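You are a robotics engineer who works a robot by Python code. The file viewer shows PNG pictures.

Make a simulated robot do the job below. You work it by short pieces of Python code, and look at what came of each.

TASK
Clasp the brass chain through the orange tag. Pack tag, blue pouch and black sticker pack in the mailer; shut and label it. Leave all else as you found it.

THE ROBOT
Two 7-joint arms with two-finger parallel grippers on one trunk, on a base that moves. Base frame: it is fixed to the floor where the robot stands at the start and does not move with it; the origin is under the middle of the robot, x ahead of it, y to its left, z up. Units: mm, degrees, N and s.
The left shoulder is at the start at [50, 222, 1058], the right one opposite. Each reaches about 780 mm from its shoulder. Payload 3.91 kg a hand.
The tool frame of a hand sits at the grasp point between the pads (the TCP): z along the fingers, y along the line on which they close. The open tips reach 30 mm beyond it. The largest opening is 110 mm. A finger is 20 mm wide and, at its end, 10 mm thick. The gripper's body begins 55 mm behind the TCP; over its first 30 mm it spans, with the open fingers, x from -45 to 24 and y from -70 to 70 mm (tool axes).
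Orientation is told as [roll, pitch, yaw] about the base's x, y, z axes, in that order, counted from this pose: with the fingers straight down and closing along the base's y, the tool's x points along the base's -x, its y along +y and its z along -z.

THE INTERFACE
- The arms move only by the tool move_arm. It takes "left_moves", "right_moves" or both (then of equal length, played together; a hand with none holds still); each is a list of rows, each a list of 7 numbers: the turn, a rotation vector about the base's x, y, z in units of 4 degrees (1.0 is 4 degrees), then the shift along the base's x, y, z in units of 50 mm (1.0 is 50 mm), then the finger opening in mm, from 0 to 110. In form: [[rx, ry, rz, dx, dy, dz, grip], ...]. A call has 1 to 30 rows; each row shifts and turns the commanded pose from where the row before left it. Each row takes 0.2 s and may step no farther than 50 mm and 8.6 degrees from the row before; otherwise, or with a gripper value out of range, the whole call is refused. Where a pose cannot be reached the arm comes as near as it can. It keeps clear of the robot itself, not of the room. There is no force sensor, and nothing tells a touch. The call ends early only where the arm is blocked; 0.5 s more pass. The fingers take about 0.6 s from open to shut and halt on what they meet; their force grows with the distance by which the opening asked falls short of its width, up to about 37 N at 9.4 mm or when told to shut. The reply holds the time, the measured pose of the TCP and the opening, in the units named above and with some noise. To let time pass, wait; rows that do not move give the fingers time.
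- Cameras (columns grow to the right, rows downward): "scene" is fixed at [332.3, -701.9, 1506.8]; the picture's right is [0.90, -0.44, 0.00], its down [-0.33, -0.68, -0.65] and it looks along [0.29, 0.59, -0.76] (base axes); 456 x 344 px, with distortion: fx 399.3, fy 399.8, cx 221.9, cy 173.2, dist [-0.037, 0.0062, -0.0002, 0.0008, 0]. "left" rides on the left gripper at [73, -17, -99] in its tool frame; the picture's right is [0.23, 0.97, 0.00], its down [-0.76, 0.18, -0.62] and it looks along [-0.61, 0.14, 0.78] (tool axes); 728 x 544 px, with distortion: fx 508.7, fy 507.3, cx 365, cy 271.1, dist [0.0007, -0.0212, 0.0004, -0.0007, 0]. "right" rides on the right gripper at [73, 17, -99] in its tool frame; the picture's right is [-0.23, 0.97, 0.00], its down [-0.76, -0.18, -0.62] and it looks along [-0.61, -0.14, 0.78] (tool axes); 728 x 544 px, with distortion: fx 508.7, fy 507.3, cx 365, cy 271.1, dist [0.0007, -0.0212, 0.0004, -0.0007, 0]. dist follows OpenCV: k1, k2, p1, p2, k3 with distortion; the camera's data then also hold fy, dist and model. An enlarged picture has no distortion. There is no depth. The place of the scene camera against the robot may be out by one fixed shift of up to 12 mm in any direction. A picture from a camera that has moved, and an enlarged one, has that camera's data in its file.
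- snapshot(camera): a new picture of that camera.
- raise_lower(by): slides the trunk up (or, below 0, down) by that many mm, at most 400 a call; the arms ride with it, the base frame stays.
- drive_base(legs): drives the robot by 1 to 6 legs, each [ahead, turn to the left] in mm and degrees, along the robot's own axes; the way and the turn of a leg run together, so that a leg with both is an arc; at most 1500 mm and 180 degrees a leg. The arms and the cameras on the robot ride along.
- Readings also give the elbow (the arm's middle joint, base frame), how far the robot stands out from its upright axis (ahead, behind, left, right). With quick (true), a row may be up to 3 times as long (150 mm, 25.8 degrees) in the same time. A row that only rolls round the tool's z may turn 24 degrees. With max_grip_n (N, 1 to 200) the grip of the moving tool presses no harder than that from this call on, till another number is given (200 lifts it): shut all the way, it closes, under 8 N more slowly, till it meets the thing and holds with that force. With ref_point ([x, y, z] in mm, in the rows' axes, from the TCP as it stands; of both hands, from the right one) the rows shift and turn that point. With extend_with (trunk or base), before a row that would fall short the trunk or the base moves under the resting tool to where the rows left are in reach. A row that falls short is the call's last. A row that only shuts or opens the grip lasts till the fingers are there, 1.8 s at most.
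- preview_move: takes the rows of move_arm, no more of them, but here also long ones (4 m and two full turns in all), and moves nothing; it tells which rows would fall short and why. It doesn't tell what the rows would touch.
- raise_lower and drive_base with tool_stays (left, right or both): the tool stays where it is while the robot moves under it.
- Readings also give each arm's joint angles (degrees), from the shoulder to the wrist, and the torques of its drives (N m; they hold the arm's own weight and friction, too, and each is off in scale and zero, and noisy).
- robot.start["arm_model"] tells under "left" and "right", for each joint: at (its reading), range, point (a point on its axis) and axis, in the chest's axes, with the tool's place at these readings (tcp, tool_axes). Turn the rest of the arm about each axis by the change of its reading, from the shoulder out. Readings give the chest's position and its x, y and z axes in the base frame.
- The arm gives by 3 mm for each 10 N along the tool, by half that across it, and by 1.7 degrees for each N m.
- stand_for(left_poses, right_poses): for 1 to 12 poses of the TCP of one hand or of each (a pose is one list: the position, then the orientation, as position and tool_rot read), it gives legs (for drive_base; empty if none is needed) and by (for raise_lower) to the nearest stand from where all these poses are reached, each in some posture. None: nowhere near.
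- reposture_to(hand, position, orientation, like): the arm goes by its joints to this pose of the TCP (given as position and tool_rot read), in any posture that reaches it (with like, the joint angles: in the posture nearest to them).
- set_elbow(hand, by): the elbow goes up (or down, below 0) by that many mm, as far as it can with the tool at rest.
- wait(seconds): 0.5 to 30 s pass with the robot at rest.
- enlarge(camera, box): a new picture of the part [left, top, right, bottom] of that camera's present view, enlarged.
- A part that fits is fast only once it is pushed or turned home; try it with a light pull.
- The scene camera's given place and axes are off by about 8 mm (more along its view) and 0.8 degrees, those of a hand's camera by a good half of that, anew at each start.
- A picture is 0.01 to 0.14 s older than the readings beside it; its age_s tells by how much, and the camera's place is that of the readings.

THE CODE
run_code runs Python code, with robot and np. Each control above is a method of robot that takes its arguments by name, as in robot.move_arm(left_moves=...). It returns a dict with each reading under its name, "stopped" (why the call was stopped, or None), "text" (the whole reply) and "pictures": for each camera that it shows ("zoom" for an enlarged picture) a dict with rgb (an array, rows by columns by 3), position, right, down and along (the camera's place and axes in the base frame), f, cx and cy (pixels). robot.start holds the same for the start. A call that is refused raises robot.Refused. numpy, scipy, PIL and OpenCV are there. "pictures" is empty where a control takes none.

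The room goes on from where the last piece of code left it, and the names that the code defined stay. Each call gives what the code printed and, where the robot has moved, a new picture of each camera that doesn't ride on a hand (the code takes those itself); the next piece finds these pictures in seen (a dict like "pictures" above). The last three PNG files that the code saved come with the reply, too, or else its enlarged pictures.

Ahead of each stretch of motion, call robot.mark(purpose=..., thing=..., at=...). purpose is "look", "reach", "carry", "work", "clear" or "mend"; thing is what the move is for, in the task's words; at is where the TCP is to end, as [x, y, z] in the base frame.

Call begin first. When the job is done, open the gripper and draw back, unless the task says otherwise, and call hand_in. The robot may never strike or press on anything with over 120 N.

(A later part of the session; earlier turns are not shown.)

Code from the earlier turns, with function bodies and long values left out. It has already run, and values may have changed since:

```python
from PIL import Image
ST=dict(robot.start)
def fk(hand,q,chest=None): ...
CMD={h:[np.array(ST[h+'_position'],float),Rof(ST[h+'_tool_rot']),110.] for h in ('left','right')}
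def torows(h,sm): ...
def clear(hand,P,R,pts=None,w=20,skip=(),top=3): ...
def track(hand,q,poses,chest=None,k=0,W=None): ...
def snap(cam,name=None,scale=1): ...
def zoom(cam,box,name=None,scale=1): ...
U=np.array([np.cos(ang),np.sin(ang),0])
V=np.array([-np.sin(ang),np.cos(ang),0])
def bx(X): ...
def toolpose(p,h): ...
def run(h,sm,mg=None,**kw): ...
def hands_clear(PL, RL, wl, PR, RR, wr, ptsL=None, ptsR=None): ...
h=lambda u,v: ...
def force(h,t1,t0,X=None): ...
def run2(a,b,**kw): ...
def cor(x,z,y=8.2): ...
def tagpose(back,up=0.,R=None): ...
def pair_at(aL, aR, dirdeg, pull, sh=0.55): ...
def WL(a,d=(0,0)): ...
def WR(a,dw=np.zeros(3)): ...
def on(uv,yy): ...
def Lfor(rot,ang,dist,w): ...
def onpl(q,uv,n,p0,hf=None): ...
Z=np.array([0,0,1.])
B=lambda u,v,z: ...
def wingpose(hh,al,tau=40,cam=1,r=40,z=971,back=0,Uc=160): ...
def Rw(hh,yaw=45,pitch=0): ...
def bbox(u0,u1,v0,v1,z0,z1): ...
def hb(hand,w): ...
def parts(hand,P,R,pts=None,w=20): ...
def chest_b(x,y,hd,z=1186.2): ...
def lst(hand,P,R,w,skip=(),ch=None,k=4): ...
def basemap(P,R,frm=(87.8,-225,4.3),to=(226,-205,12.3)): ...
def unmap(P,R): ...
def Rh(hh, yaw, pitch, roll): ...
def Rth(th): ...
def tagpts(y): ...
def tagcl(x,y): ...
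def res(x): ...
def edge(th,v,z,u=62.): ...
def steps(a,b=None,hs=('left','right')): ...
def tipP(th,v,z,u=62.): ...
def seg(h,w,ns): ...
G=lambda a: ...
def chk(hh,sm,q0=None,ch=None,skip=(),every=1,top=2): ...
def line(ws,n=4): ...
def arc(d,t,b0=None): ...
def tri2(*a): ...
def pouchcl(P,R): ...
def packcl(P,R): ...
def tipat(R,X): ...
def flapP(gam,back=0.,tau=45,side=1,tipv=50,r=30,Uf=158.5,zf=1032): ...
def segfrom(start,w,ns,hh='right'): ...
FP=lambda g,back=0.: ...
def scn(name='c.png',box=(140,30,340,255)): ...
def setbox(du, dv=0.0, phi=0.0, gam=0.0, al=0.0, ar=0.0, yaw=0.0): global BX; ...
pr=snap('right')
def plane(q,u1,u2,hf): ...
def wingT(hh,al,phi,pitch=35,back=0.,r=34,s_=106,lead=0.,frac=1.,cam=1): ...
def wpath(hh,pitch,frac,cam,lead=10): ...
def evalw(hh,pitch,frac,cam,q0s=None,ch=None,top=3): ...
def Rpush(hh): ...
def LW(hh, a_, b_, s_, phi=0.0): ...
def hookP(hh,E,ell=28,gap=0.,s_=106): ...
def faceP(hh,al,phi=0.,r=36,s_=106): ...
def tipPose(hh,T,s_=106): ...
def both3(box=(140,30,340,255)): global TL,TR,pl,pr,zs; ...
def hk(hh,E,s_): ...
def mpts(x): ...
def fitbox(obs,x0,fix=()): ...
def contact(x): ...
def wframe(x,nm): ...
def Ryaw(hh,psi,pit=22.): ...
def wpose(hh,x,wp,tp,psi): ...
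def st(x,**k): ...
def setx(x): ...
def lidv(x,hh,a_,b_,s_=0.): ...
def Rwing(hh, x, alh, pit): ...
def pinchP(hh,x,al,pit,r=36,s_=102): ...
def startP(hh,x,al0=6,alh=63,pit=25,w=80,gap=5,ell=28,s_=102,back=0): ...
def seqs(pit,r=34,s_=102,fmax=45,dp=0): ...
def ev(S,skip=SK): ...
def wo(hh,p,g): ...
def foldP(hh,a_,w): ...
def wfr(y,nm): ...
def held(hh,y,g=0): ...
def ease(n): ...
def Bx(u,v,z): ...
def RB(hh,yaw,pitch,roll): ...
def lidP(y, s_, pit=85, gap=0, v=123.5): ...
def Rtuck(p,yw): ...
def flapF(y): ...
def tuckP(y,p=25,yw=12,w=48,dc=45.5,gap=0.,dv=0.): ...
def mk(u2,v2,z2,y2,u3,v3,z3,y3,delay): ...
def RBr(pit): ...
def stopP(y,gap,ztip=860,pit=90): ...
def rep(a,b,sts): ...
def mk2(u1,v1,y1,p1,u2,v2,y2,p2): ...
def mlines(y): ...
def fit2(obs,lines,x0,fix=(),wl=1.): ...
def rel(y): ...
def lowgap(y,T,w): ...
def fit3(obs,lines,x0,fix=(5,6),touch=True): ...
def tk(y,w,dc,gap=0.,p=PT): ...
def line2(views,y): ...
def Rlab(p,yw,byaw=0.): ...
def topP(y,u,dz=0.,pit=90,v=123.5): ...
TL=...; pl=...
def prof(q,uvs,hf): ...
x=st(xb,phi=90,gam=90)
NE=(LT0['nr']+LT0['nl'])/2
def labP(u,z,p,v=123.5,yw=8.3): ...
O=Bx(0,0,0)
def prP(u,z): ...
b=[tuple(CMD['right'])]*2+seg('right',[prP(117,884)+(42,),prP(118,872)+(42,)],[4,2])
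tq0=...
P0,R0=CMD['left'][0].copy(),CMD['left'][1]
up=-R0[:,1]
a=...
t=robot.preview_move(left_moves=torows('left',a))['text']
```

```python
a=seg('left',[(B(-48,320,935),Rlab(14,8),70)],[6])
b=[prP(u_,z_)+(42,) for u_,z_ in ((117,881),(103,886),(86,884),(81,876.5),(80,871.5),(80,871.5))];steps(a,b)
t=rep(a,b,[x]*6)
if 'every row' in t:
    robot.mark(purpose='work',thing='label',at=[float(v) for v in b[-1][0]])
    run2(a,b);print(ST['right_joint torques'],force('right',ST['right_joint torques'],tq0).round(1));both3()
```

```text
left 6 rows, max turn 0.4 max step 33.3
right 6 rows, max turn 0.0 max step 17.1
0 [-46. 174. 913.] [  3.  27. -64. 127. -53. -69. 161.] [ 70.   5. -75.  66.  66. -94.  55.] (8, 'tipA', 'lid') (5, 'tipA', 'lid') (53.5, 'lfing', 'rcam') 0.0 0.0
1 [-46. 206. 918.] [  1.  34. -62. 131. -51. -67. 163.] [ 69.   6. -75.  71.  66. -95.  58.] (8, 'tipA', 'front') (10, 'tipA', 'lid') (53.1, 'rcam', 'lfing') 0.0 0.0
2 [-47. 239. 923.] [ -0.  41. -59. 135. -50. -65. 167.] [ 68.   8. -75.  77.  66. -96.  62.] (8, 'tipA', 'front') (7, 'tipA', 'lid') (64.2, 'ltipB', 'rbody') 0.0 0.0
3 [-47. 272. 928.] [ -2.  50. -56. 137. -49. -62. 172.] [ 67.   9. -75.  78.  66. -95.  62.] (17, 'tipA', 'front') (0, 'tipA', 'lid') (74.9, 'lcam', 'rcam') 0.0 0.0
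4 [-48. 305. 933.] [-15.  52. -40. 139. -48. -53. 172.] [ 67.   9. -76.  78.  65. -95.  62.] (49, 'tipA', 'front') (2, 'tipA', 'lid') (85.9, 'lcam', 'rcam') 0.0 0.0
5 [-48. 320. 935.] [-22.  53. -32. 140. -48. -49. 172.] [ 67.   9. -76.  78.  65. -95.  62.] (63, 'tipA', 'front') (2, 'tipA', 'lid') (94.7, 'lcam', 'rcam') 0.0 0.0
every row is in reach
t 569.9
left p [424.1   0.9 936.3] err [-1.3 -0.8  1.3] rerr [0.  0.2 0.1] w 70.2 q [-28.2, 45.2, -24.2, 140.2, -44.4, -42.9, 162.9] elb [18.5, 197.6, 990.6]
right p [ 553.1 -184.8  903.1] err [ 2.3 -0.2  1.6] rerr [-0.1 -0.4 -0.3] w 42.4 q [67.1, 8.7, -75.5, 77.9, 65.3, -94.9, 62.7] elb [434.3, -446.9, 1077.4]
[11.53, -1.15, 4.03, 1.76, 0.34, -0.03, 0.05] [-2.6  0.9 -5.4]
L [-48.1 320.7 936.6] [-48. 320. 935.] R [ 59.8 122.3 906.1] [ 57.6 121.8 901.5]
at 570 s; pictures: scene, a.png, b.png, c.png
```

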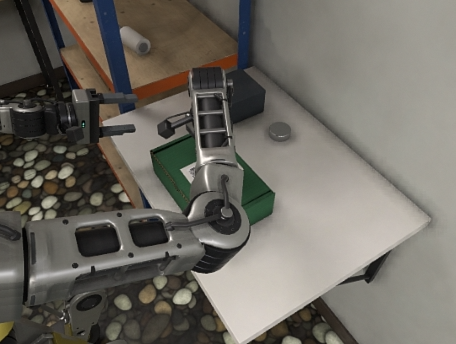

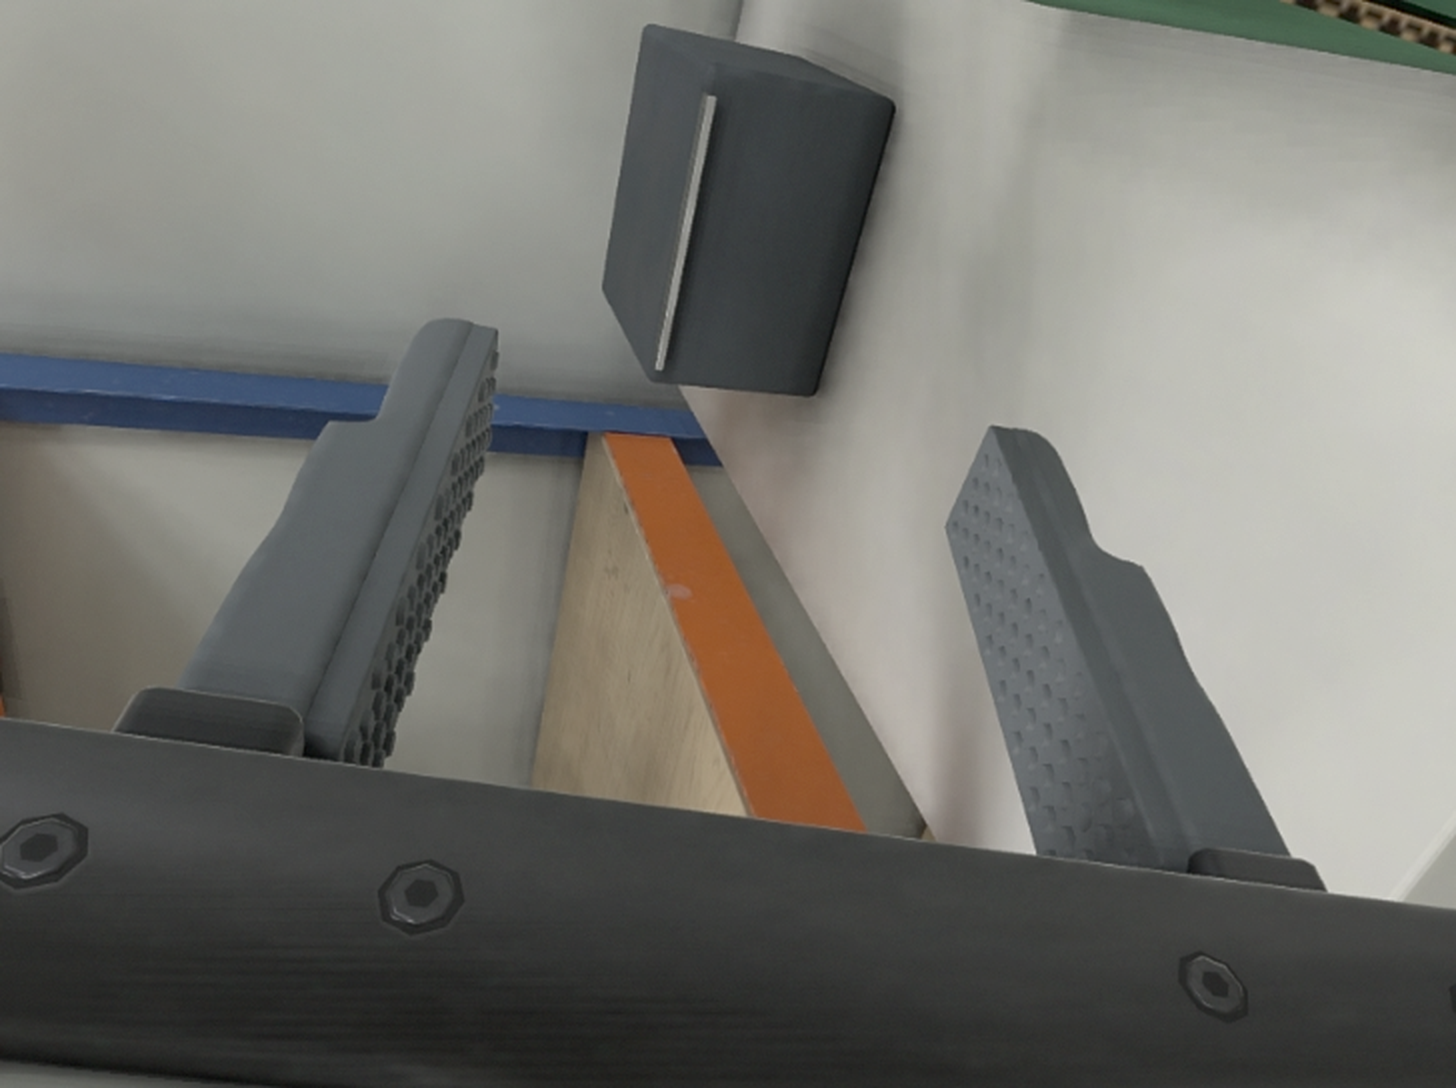

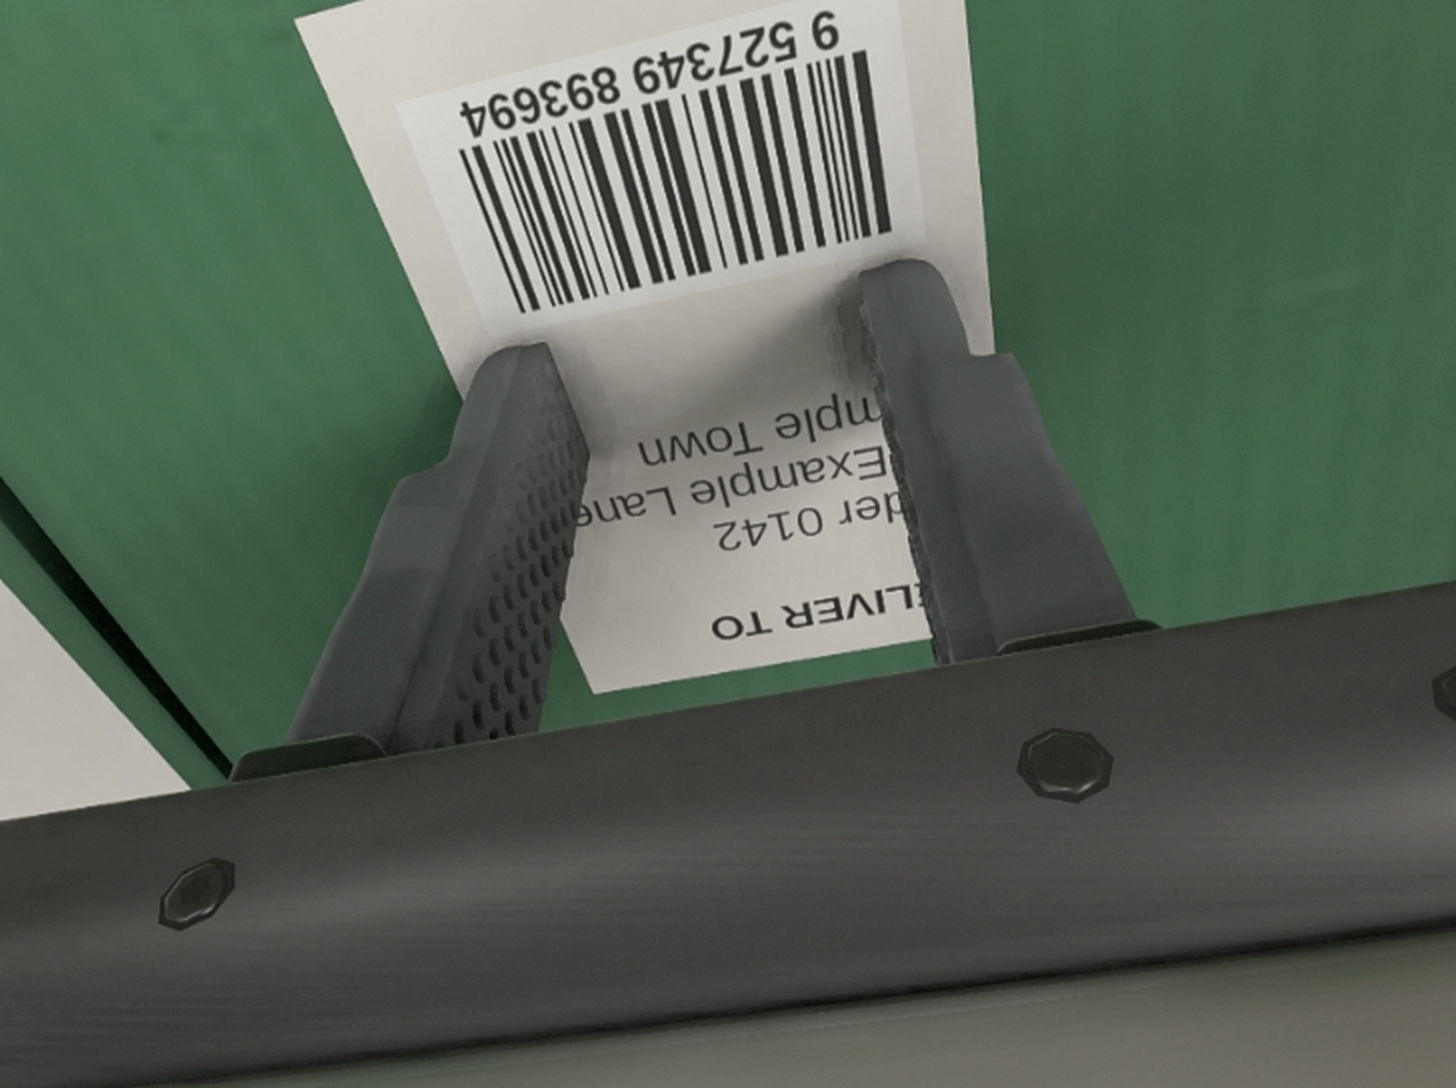

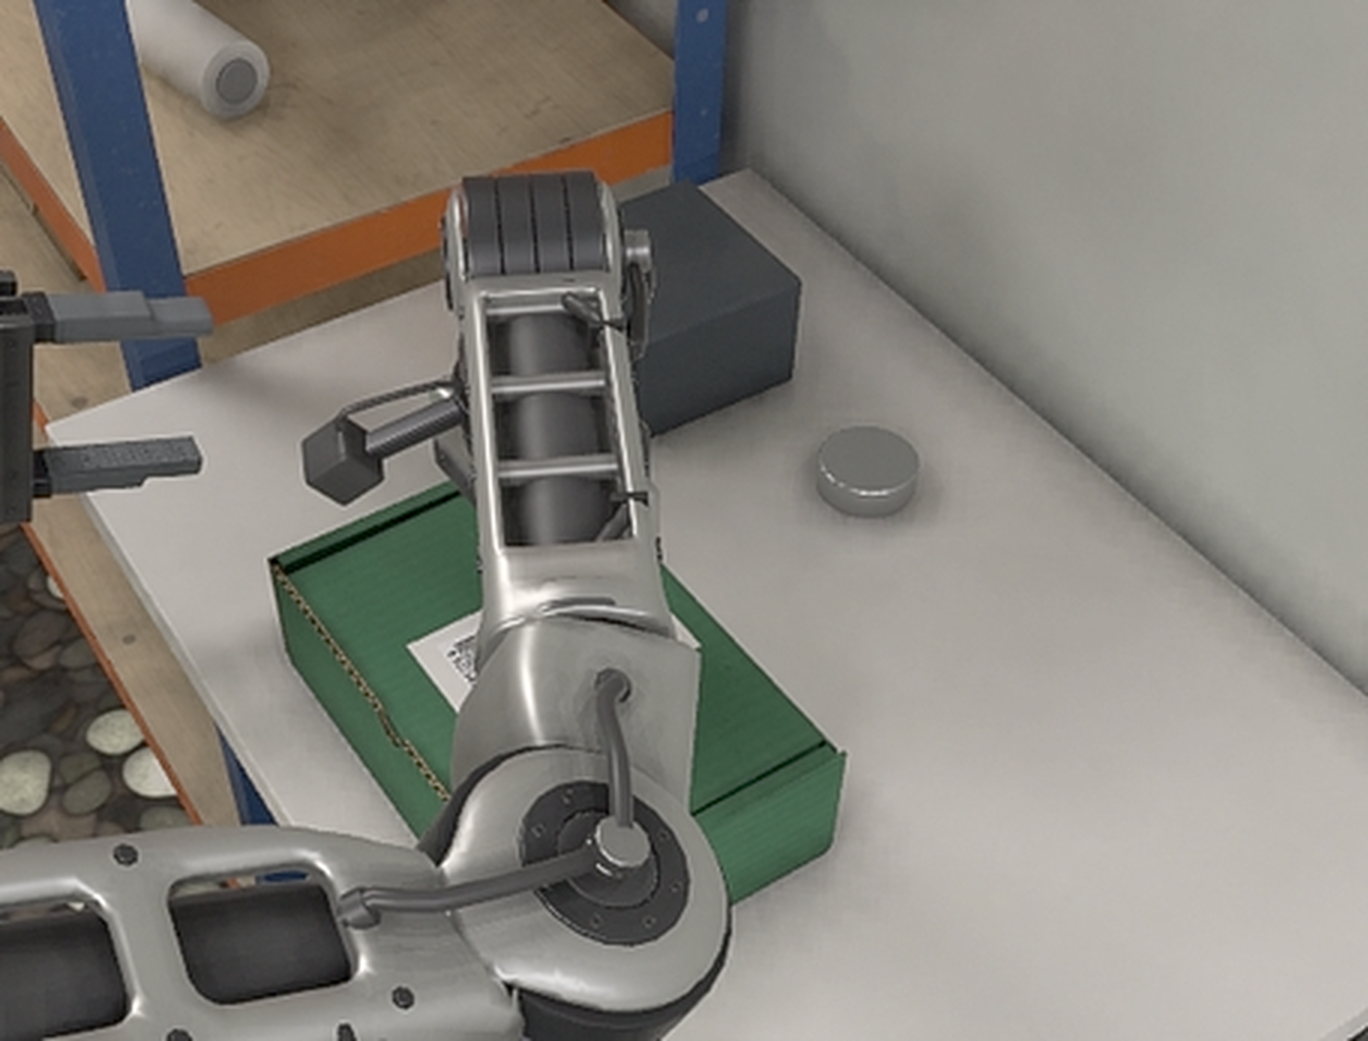

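```python
def avg(n=8):
    zz=[];tt=[]
    for i in range(n):
        r=robot.snapshot(camera='right');zz.append(r['right_position'] if 'right_position' in r else np.nan);tt.append(r.get('right_joint torques',np.nan))
    return np.mean(zz,0),np.std(zz,0),np.mean(tt,0)
p_,s_,t_=avg();print(p_-CMD['right'][0],s_,t_)
z=zoom('scene',[180,150,220,185]);Image.fromarray(G(z['rgb'])).resize((z['rgb'].shape[1]*3,z['rgb'].shape[0]*3),Image.LANCZOS).save('a.png')
```

```text
[nan nan nan] nan nan
at 570 s; pictures: a.png
```

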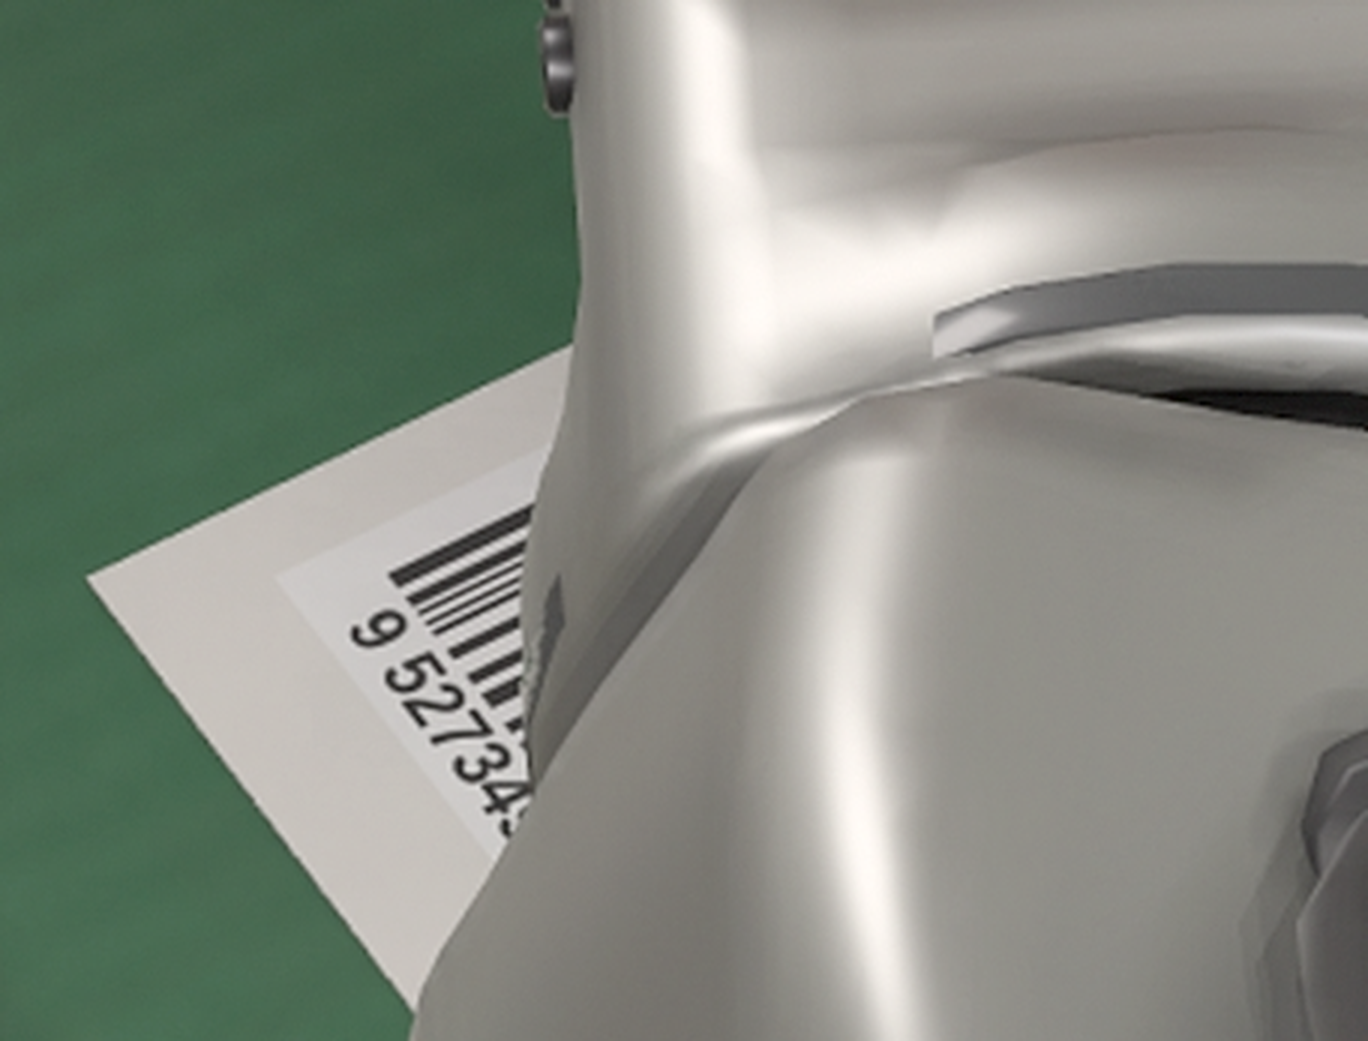

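```python
def avgT(hh,n=6):
    T=np.array([toolpose(snap(hh),hh)[0] for i in range(n)]);return (T.mean(0)-CMD[hh][0]).round(1),T.std(0).round(1)
print(avgT('right'))
z=zoom('scene',[164,125,198,160]);Image.fromarray(G(z['rgb'])).resize((z['rgb'].shape[1]*3,z['rgb'].shape[0]*3),Image.LANCZOS).save('a.png');zf=z
```

```text
(array([2.2, 0.7, 4.6]), array([0., 0., 0.]))
at 570 s; pictures: a.png
```

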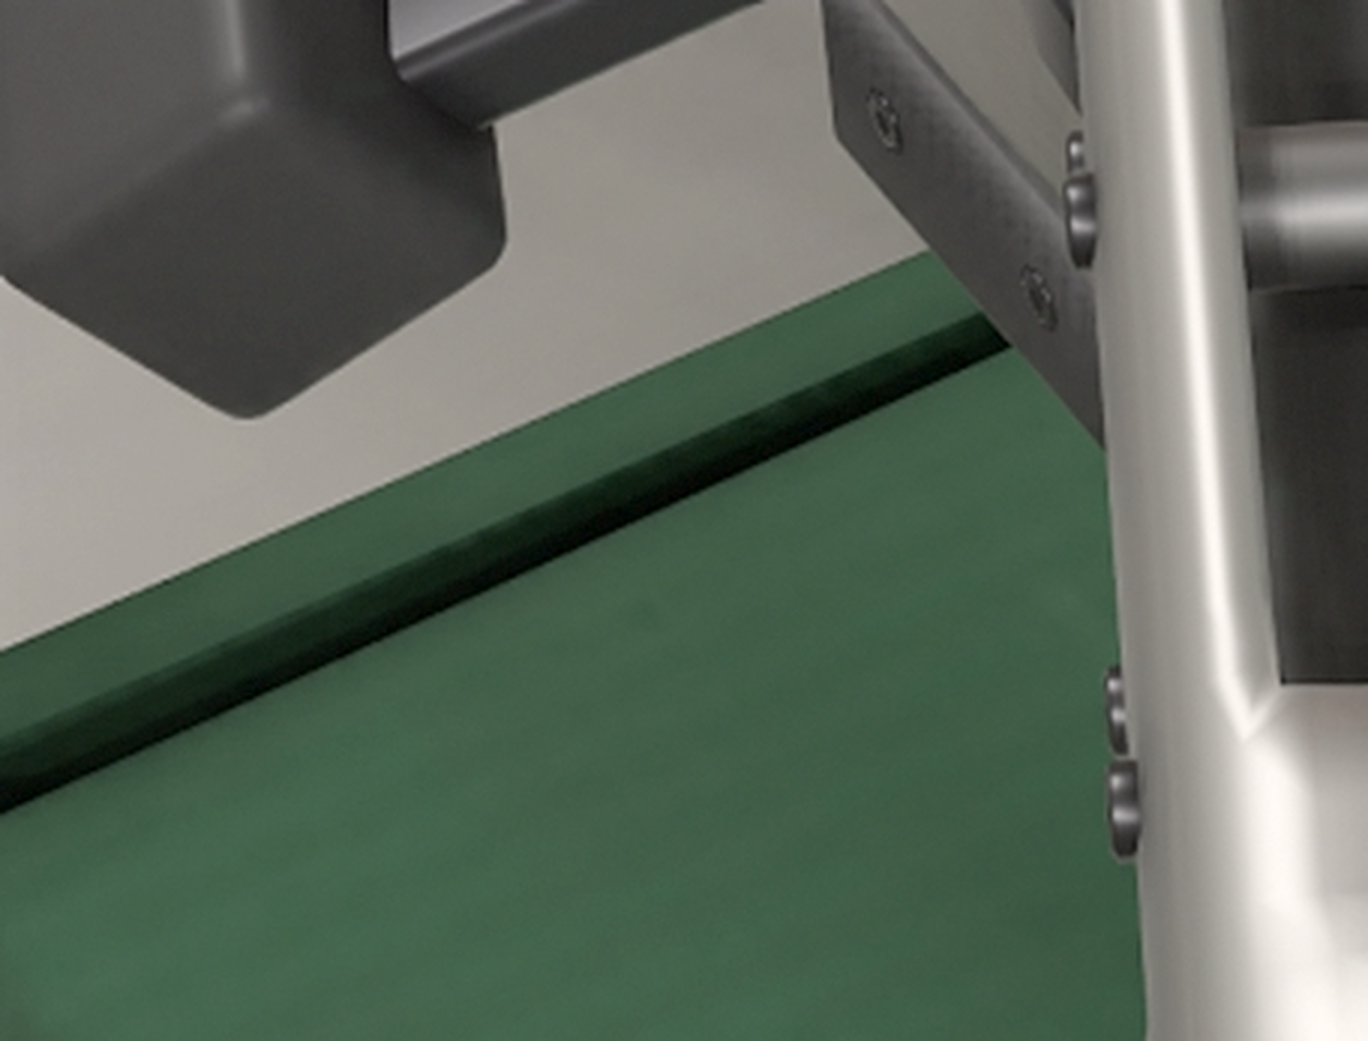

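```python
tq1=np.array(ST['right_joint torques'])
robot.mark(purpose='work',thing='label',at=[float(v) for v in prP(80,868.5)[0]])
run('right',[prP(80,868.5)+(42,)]);print(tq1,ST['right_joint torques'],force('right',ST['right_joint torques'],tq1).round(1))
pr=snap('right');TR=toolpose(pr,'right');print(bx(TR[0]),bx(CMD['right'][0]))
z=zoom('scene',[164,125,198,160]);Image.fromarray(G(z['rgb'])).resize((z['rgb'].shape[1]*3,z['rgb'].shape[0]*3),Image.LANCZOS).save('a.png');zf=z
```

```text
t 570.3
right p [ 553.1 -184.8  903. ] err [ 2.3 -0.2  4.5] rerr [ 0.  -0.4 -0.2] w 42.4 q [67.0, 8.7, -75.6, 77.8, 65.1, -94.9, 62.6] elb [434.3, -446.9, 1077.4]
[11.5 -1.1  4.   1.8  0.3 -0.   0.1] [8.97, -1.74, 2.66, 1.06, 0.12, 0.52, 0.05] [ 1.7  3.3 -7.4]
[ 59.7 122.3 906.1] [ 57.6 121.8 898.5]
at 570 s; pictures: scene, a.png
```

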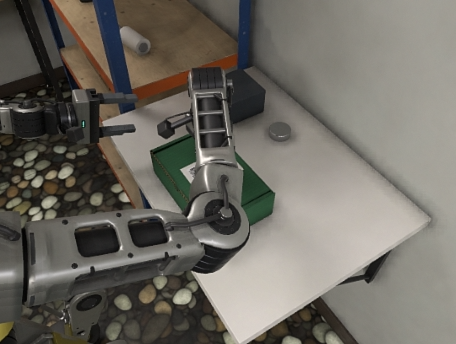

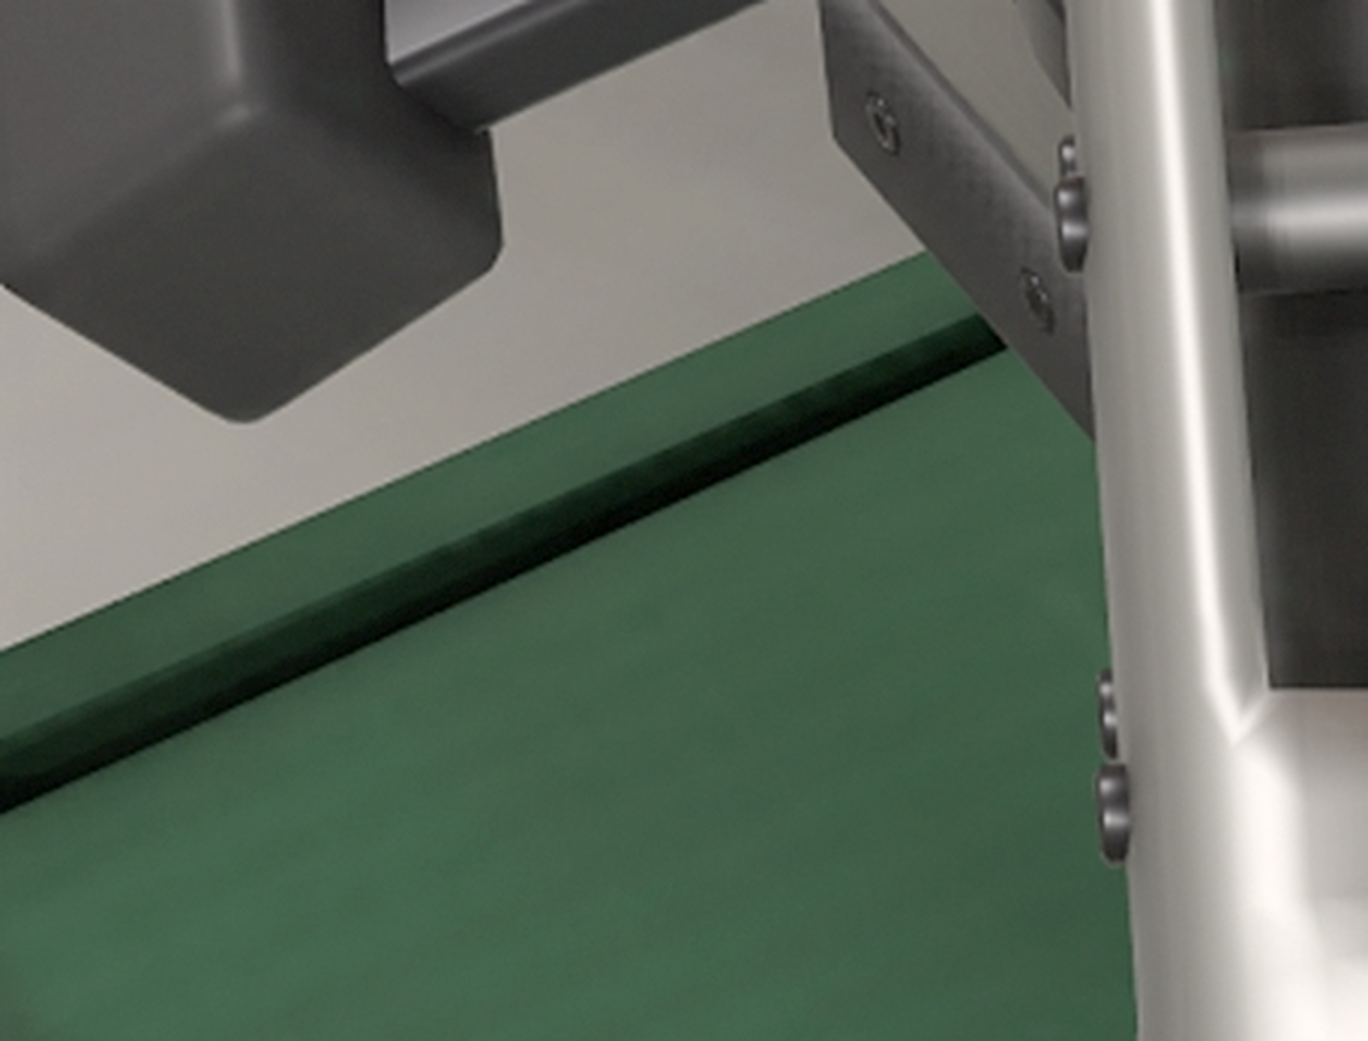

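```python
b=[prP(u_,z_)+(42,) for u_,z_ in ((79,879),(64,884),(46,882),(41,874),(40,868),(40,868))];steps(b,None,('right',))
print(hands_clear(*CMD['left'],*b[-1])[0])
robot.mark(purpose='work',thing='label',at=[float(v) for v in b[-1][0]])
run('right',b);print(ST['right_joint torques']);both3()
```

```text
right 6 rows, max turn 0.0 max step 18.1
(68.2, 'lcam', 'rcam')
t 571.6
right p [ 513.7 -189.7  904. ] err [ 2.6 -0.1  6. ] rerr [ 0.  -0.4 -0.2] w 42.4 q [65.5, 12.1, -77.2, 89.0, 65.4, -96.2, 70.2] elb [430.8, -464.0, 1067.1]
[8.59, -1.71, 2.45, 0.79, 0.38, 0.32, 0.06]
L [-48.6 319.7 936.1] [-48. 320. 935.] R [ 19.3 121.  904.5] [ 17.6 121.  898. ]
at 572 s; pictures: scene, a.png, b.png, c.png
```

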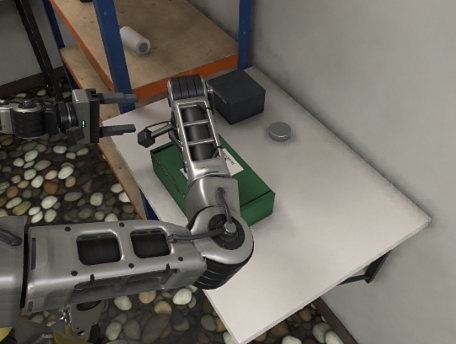

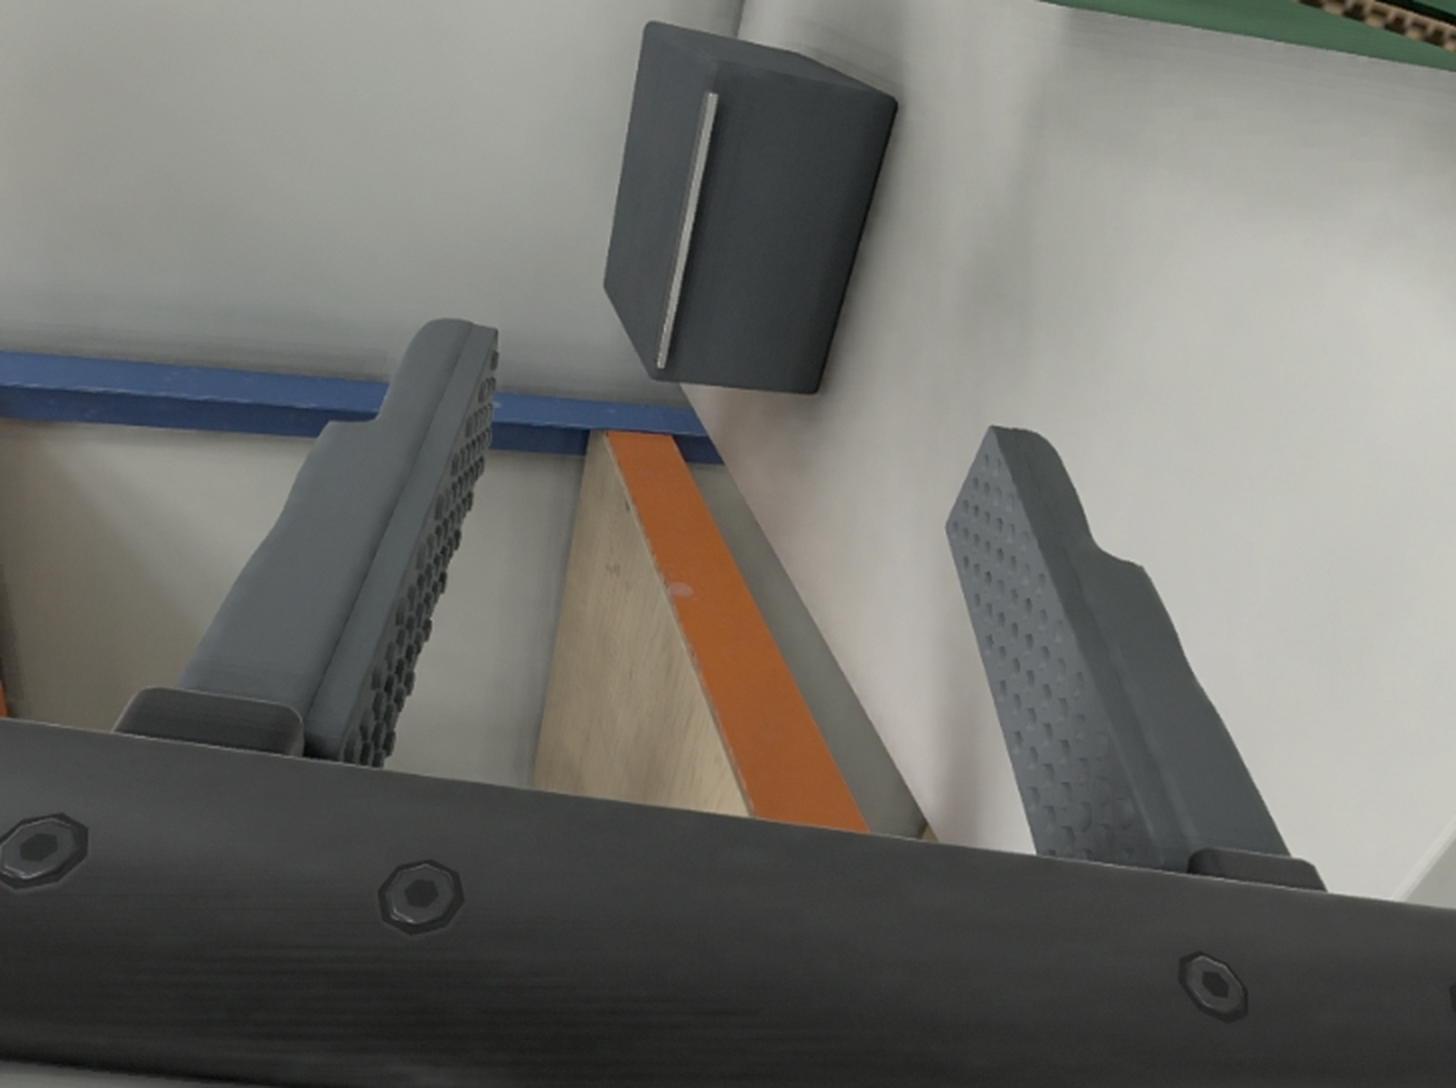

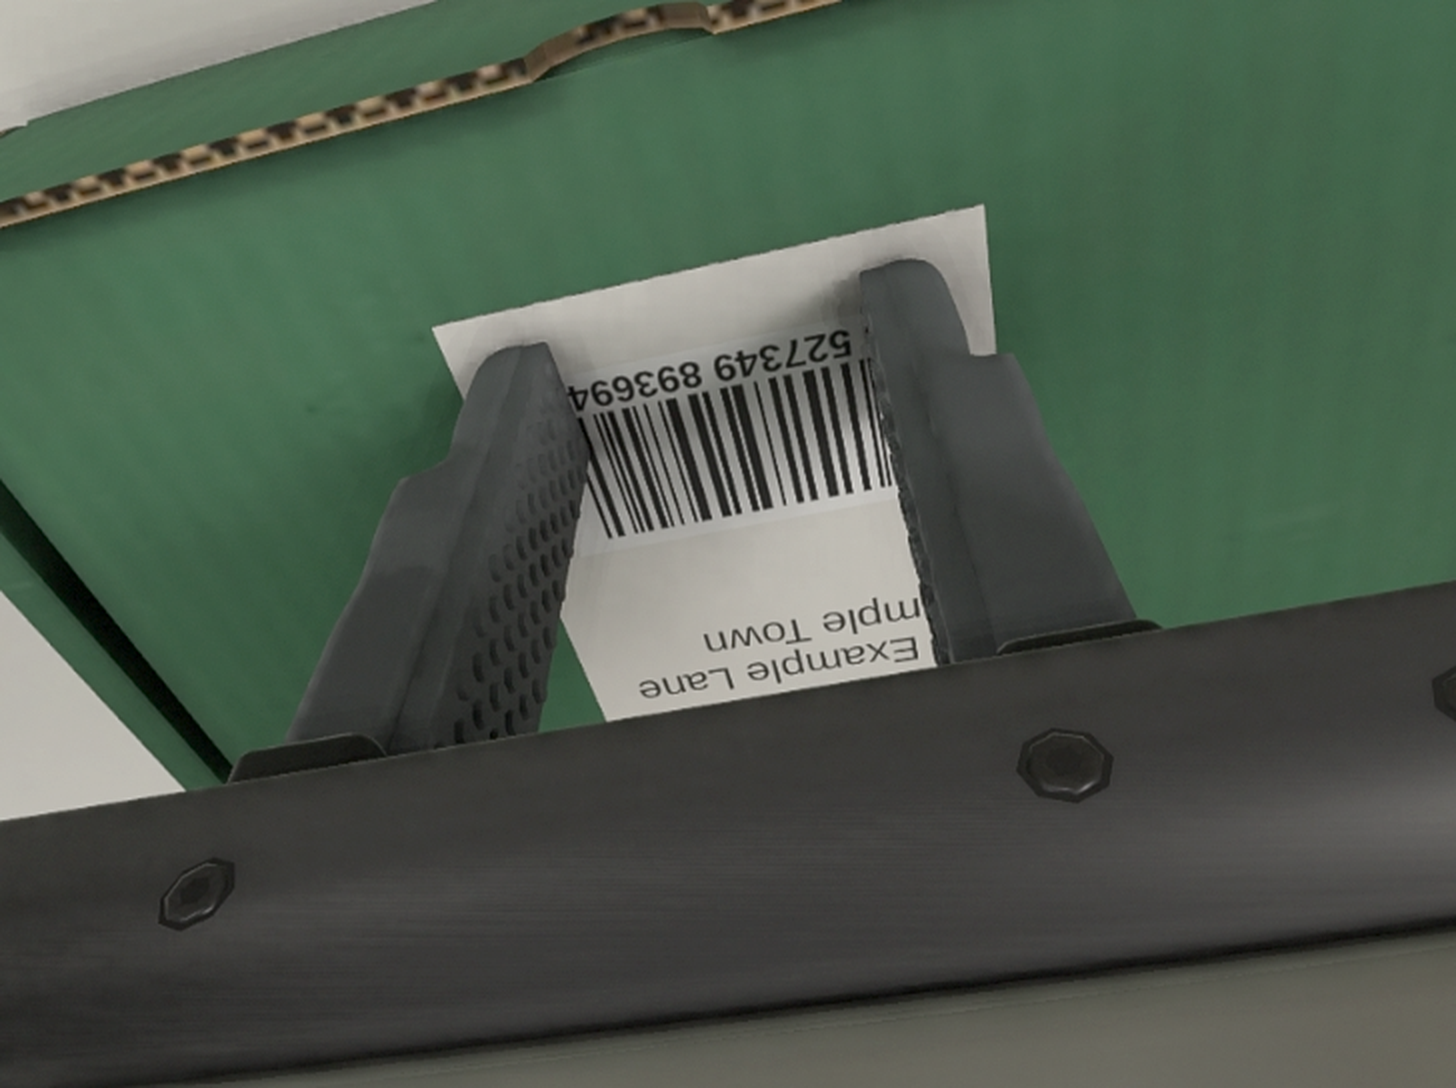

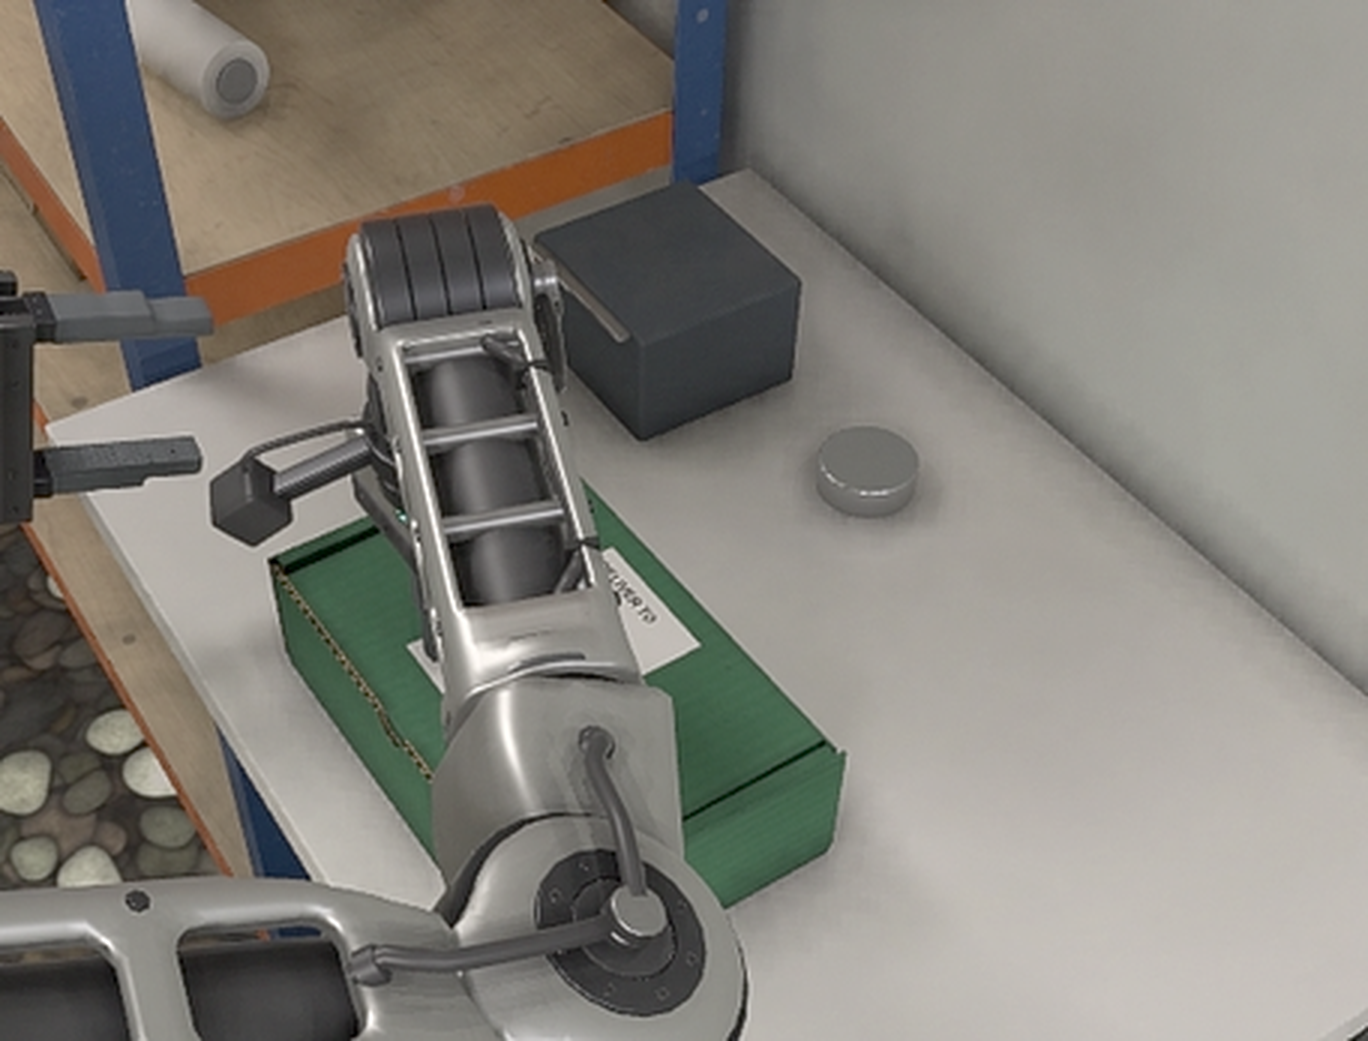

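```python
sc=snap('scene');cp=np.array(sc['position'])
setx(x);tg=[Bx(u_,v_,z_) for u_ in(0,80,160) for v_ in(0,123,246) for z_ in(876,)]
def occl(q,P):
    pts=fk('right',q)[2];S=np.vstack([np.linspace(pts[1],pts[3],10),np.linspace(pts[3],pts[5],10),np.linspace(pts[5],P,8)])
    o=[]
    for T in tg:
        d=(T-cp)/np.linalg.norm(T-cp);o.append(np.linalg.norm(np.cross(S-cp,d),axis=1).min())
    return round(min(o))
for end,pit in (((20,-170,980),80),((0,-230,975),70),((40,-260,970),70),((-10,-200,960),55),((30,-200,950),50)):
    s_=seg('right',[(CMD['right'][0]+Z*55,RBr(88),60),(B(*end),RBr(pit),90)],[2,9]);qs=track('right',np.array(ST['right_joint angles']),s_);f=fk('right',qs[-1])
    print(end,pit,qs[-1].round(),f[2][3].round(),occl(qs[-1],s_[-1][0]),min(clear('right',p,R,fk('right',q)[2],g,(),1)[0] for (p,R,g),q in list(zip(s_,qs))[2:]),robot.preview_move(right_moves=torows('right',s_))['text'][:80])
```

```text
(20, -170, 980) 80 [ 65.  64. -64. 113.  75. -90.  43.] [ 314. -691. 1133.] 9 (48, 'tipA', 'lid') every row is in reach
(0, -230, 975) 70 [ 59.  81. -64. 120.  72. -73.  37.] [ 240. -729. 1162.] 58 (48, 'tipA', 'lid') every row is in reach
(40, -260, 970) 70 [ 60.  77. -63. 108.  73. -72.  29.] [ 259. -721. 1152.] 88 (47, 'tipA', 'lid') every row is in reach
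(-10, -200, 960) 55 [ 55.  86. -71. 132.  49. -57.  55.] [ 217. -735. 1170.] 53 (46, 'tipA', 'lid') every row is in reach
(30, -200, 950) 50 [ 54.  80. -72. 126.  42. -53.  57.] [ 240. -728. 1152.] 61 (44, 'tipA', 'lid') every row is in reach
at 572 s; pictures: scene
```

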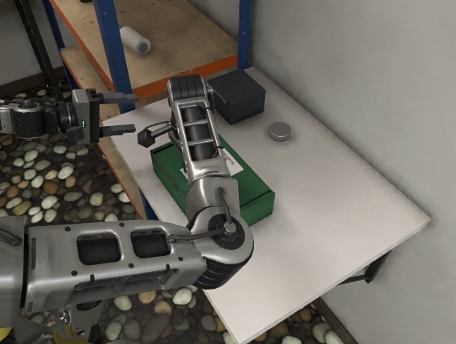

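```python
s_=seg('right',[(CMD['right'][0]+Z*30,RBr(90),42),(B(10,108,1050),RBr(92),110)],[1,4]);steps(s_,None,('right',))
t=robot.preview_move(right_moves=torows('right',s_))['text'];print(t,min(hands_clear(*CMD['left'],*p)[0] for p in s_))
if 'every row' in t:
    robot.mark(purpose='clear',thing='mailer',at=[float(v) for v in s_[-1][0]])
    run('right',s_,200);both3()
```

```text
right 5 rows, max turn 0.6 max step 38.4
every row is in reach (68.4, 'lcam', 'rcam')
t 573.2
right p [ 505.5 -202.1 1048.3] err [ 0.6  1.2 -1.7] rerr [ 0.  -0.1 -0.1] w 109.6 q [89.3, 15.3, -79.2, 93.2, 91.7, -101.2, 75.7] elb [456.7, -479.5, 1187.6]
L [-48.2 320.  935.6] [-48. 320. 935.] R [  11.7  108.  1048.8] [  10.  108. 1050.]
at 573 s; pictures: scene, a.png, b.png, c.png
```

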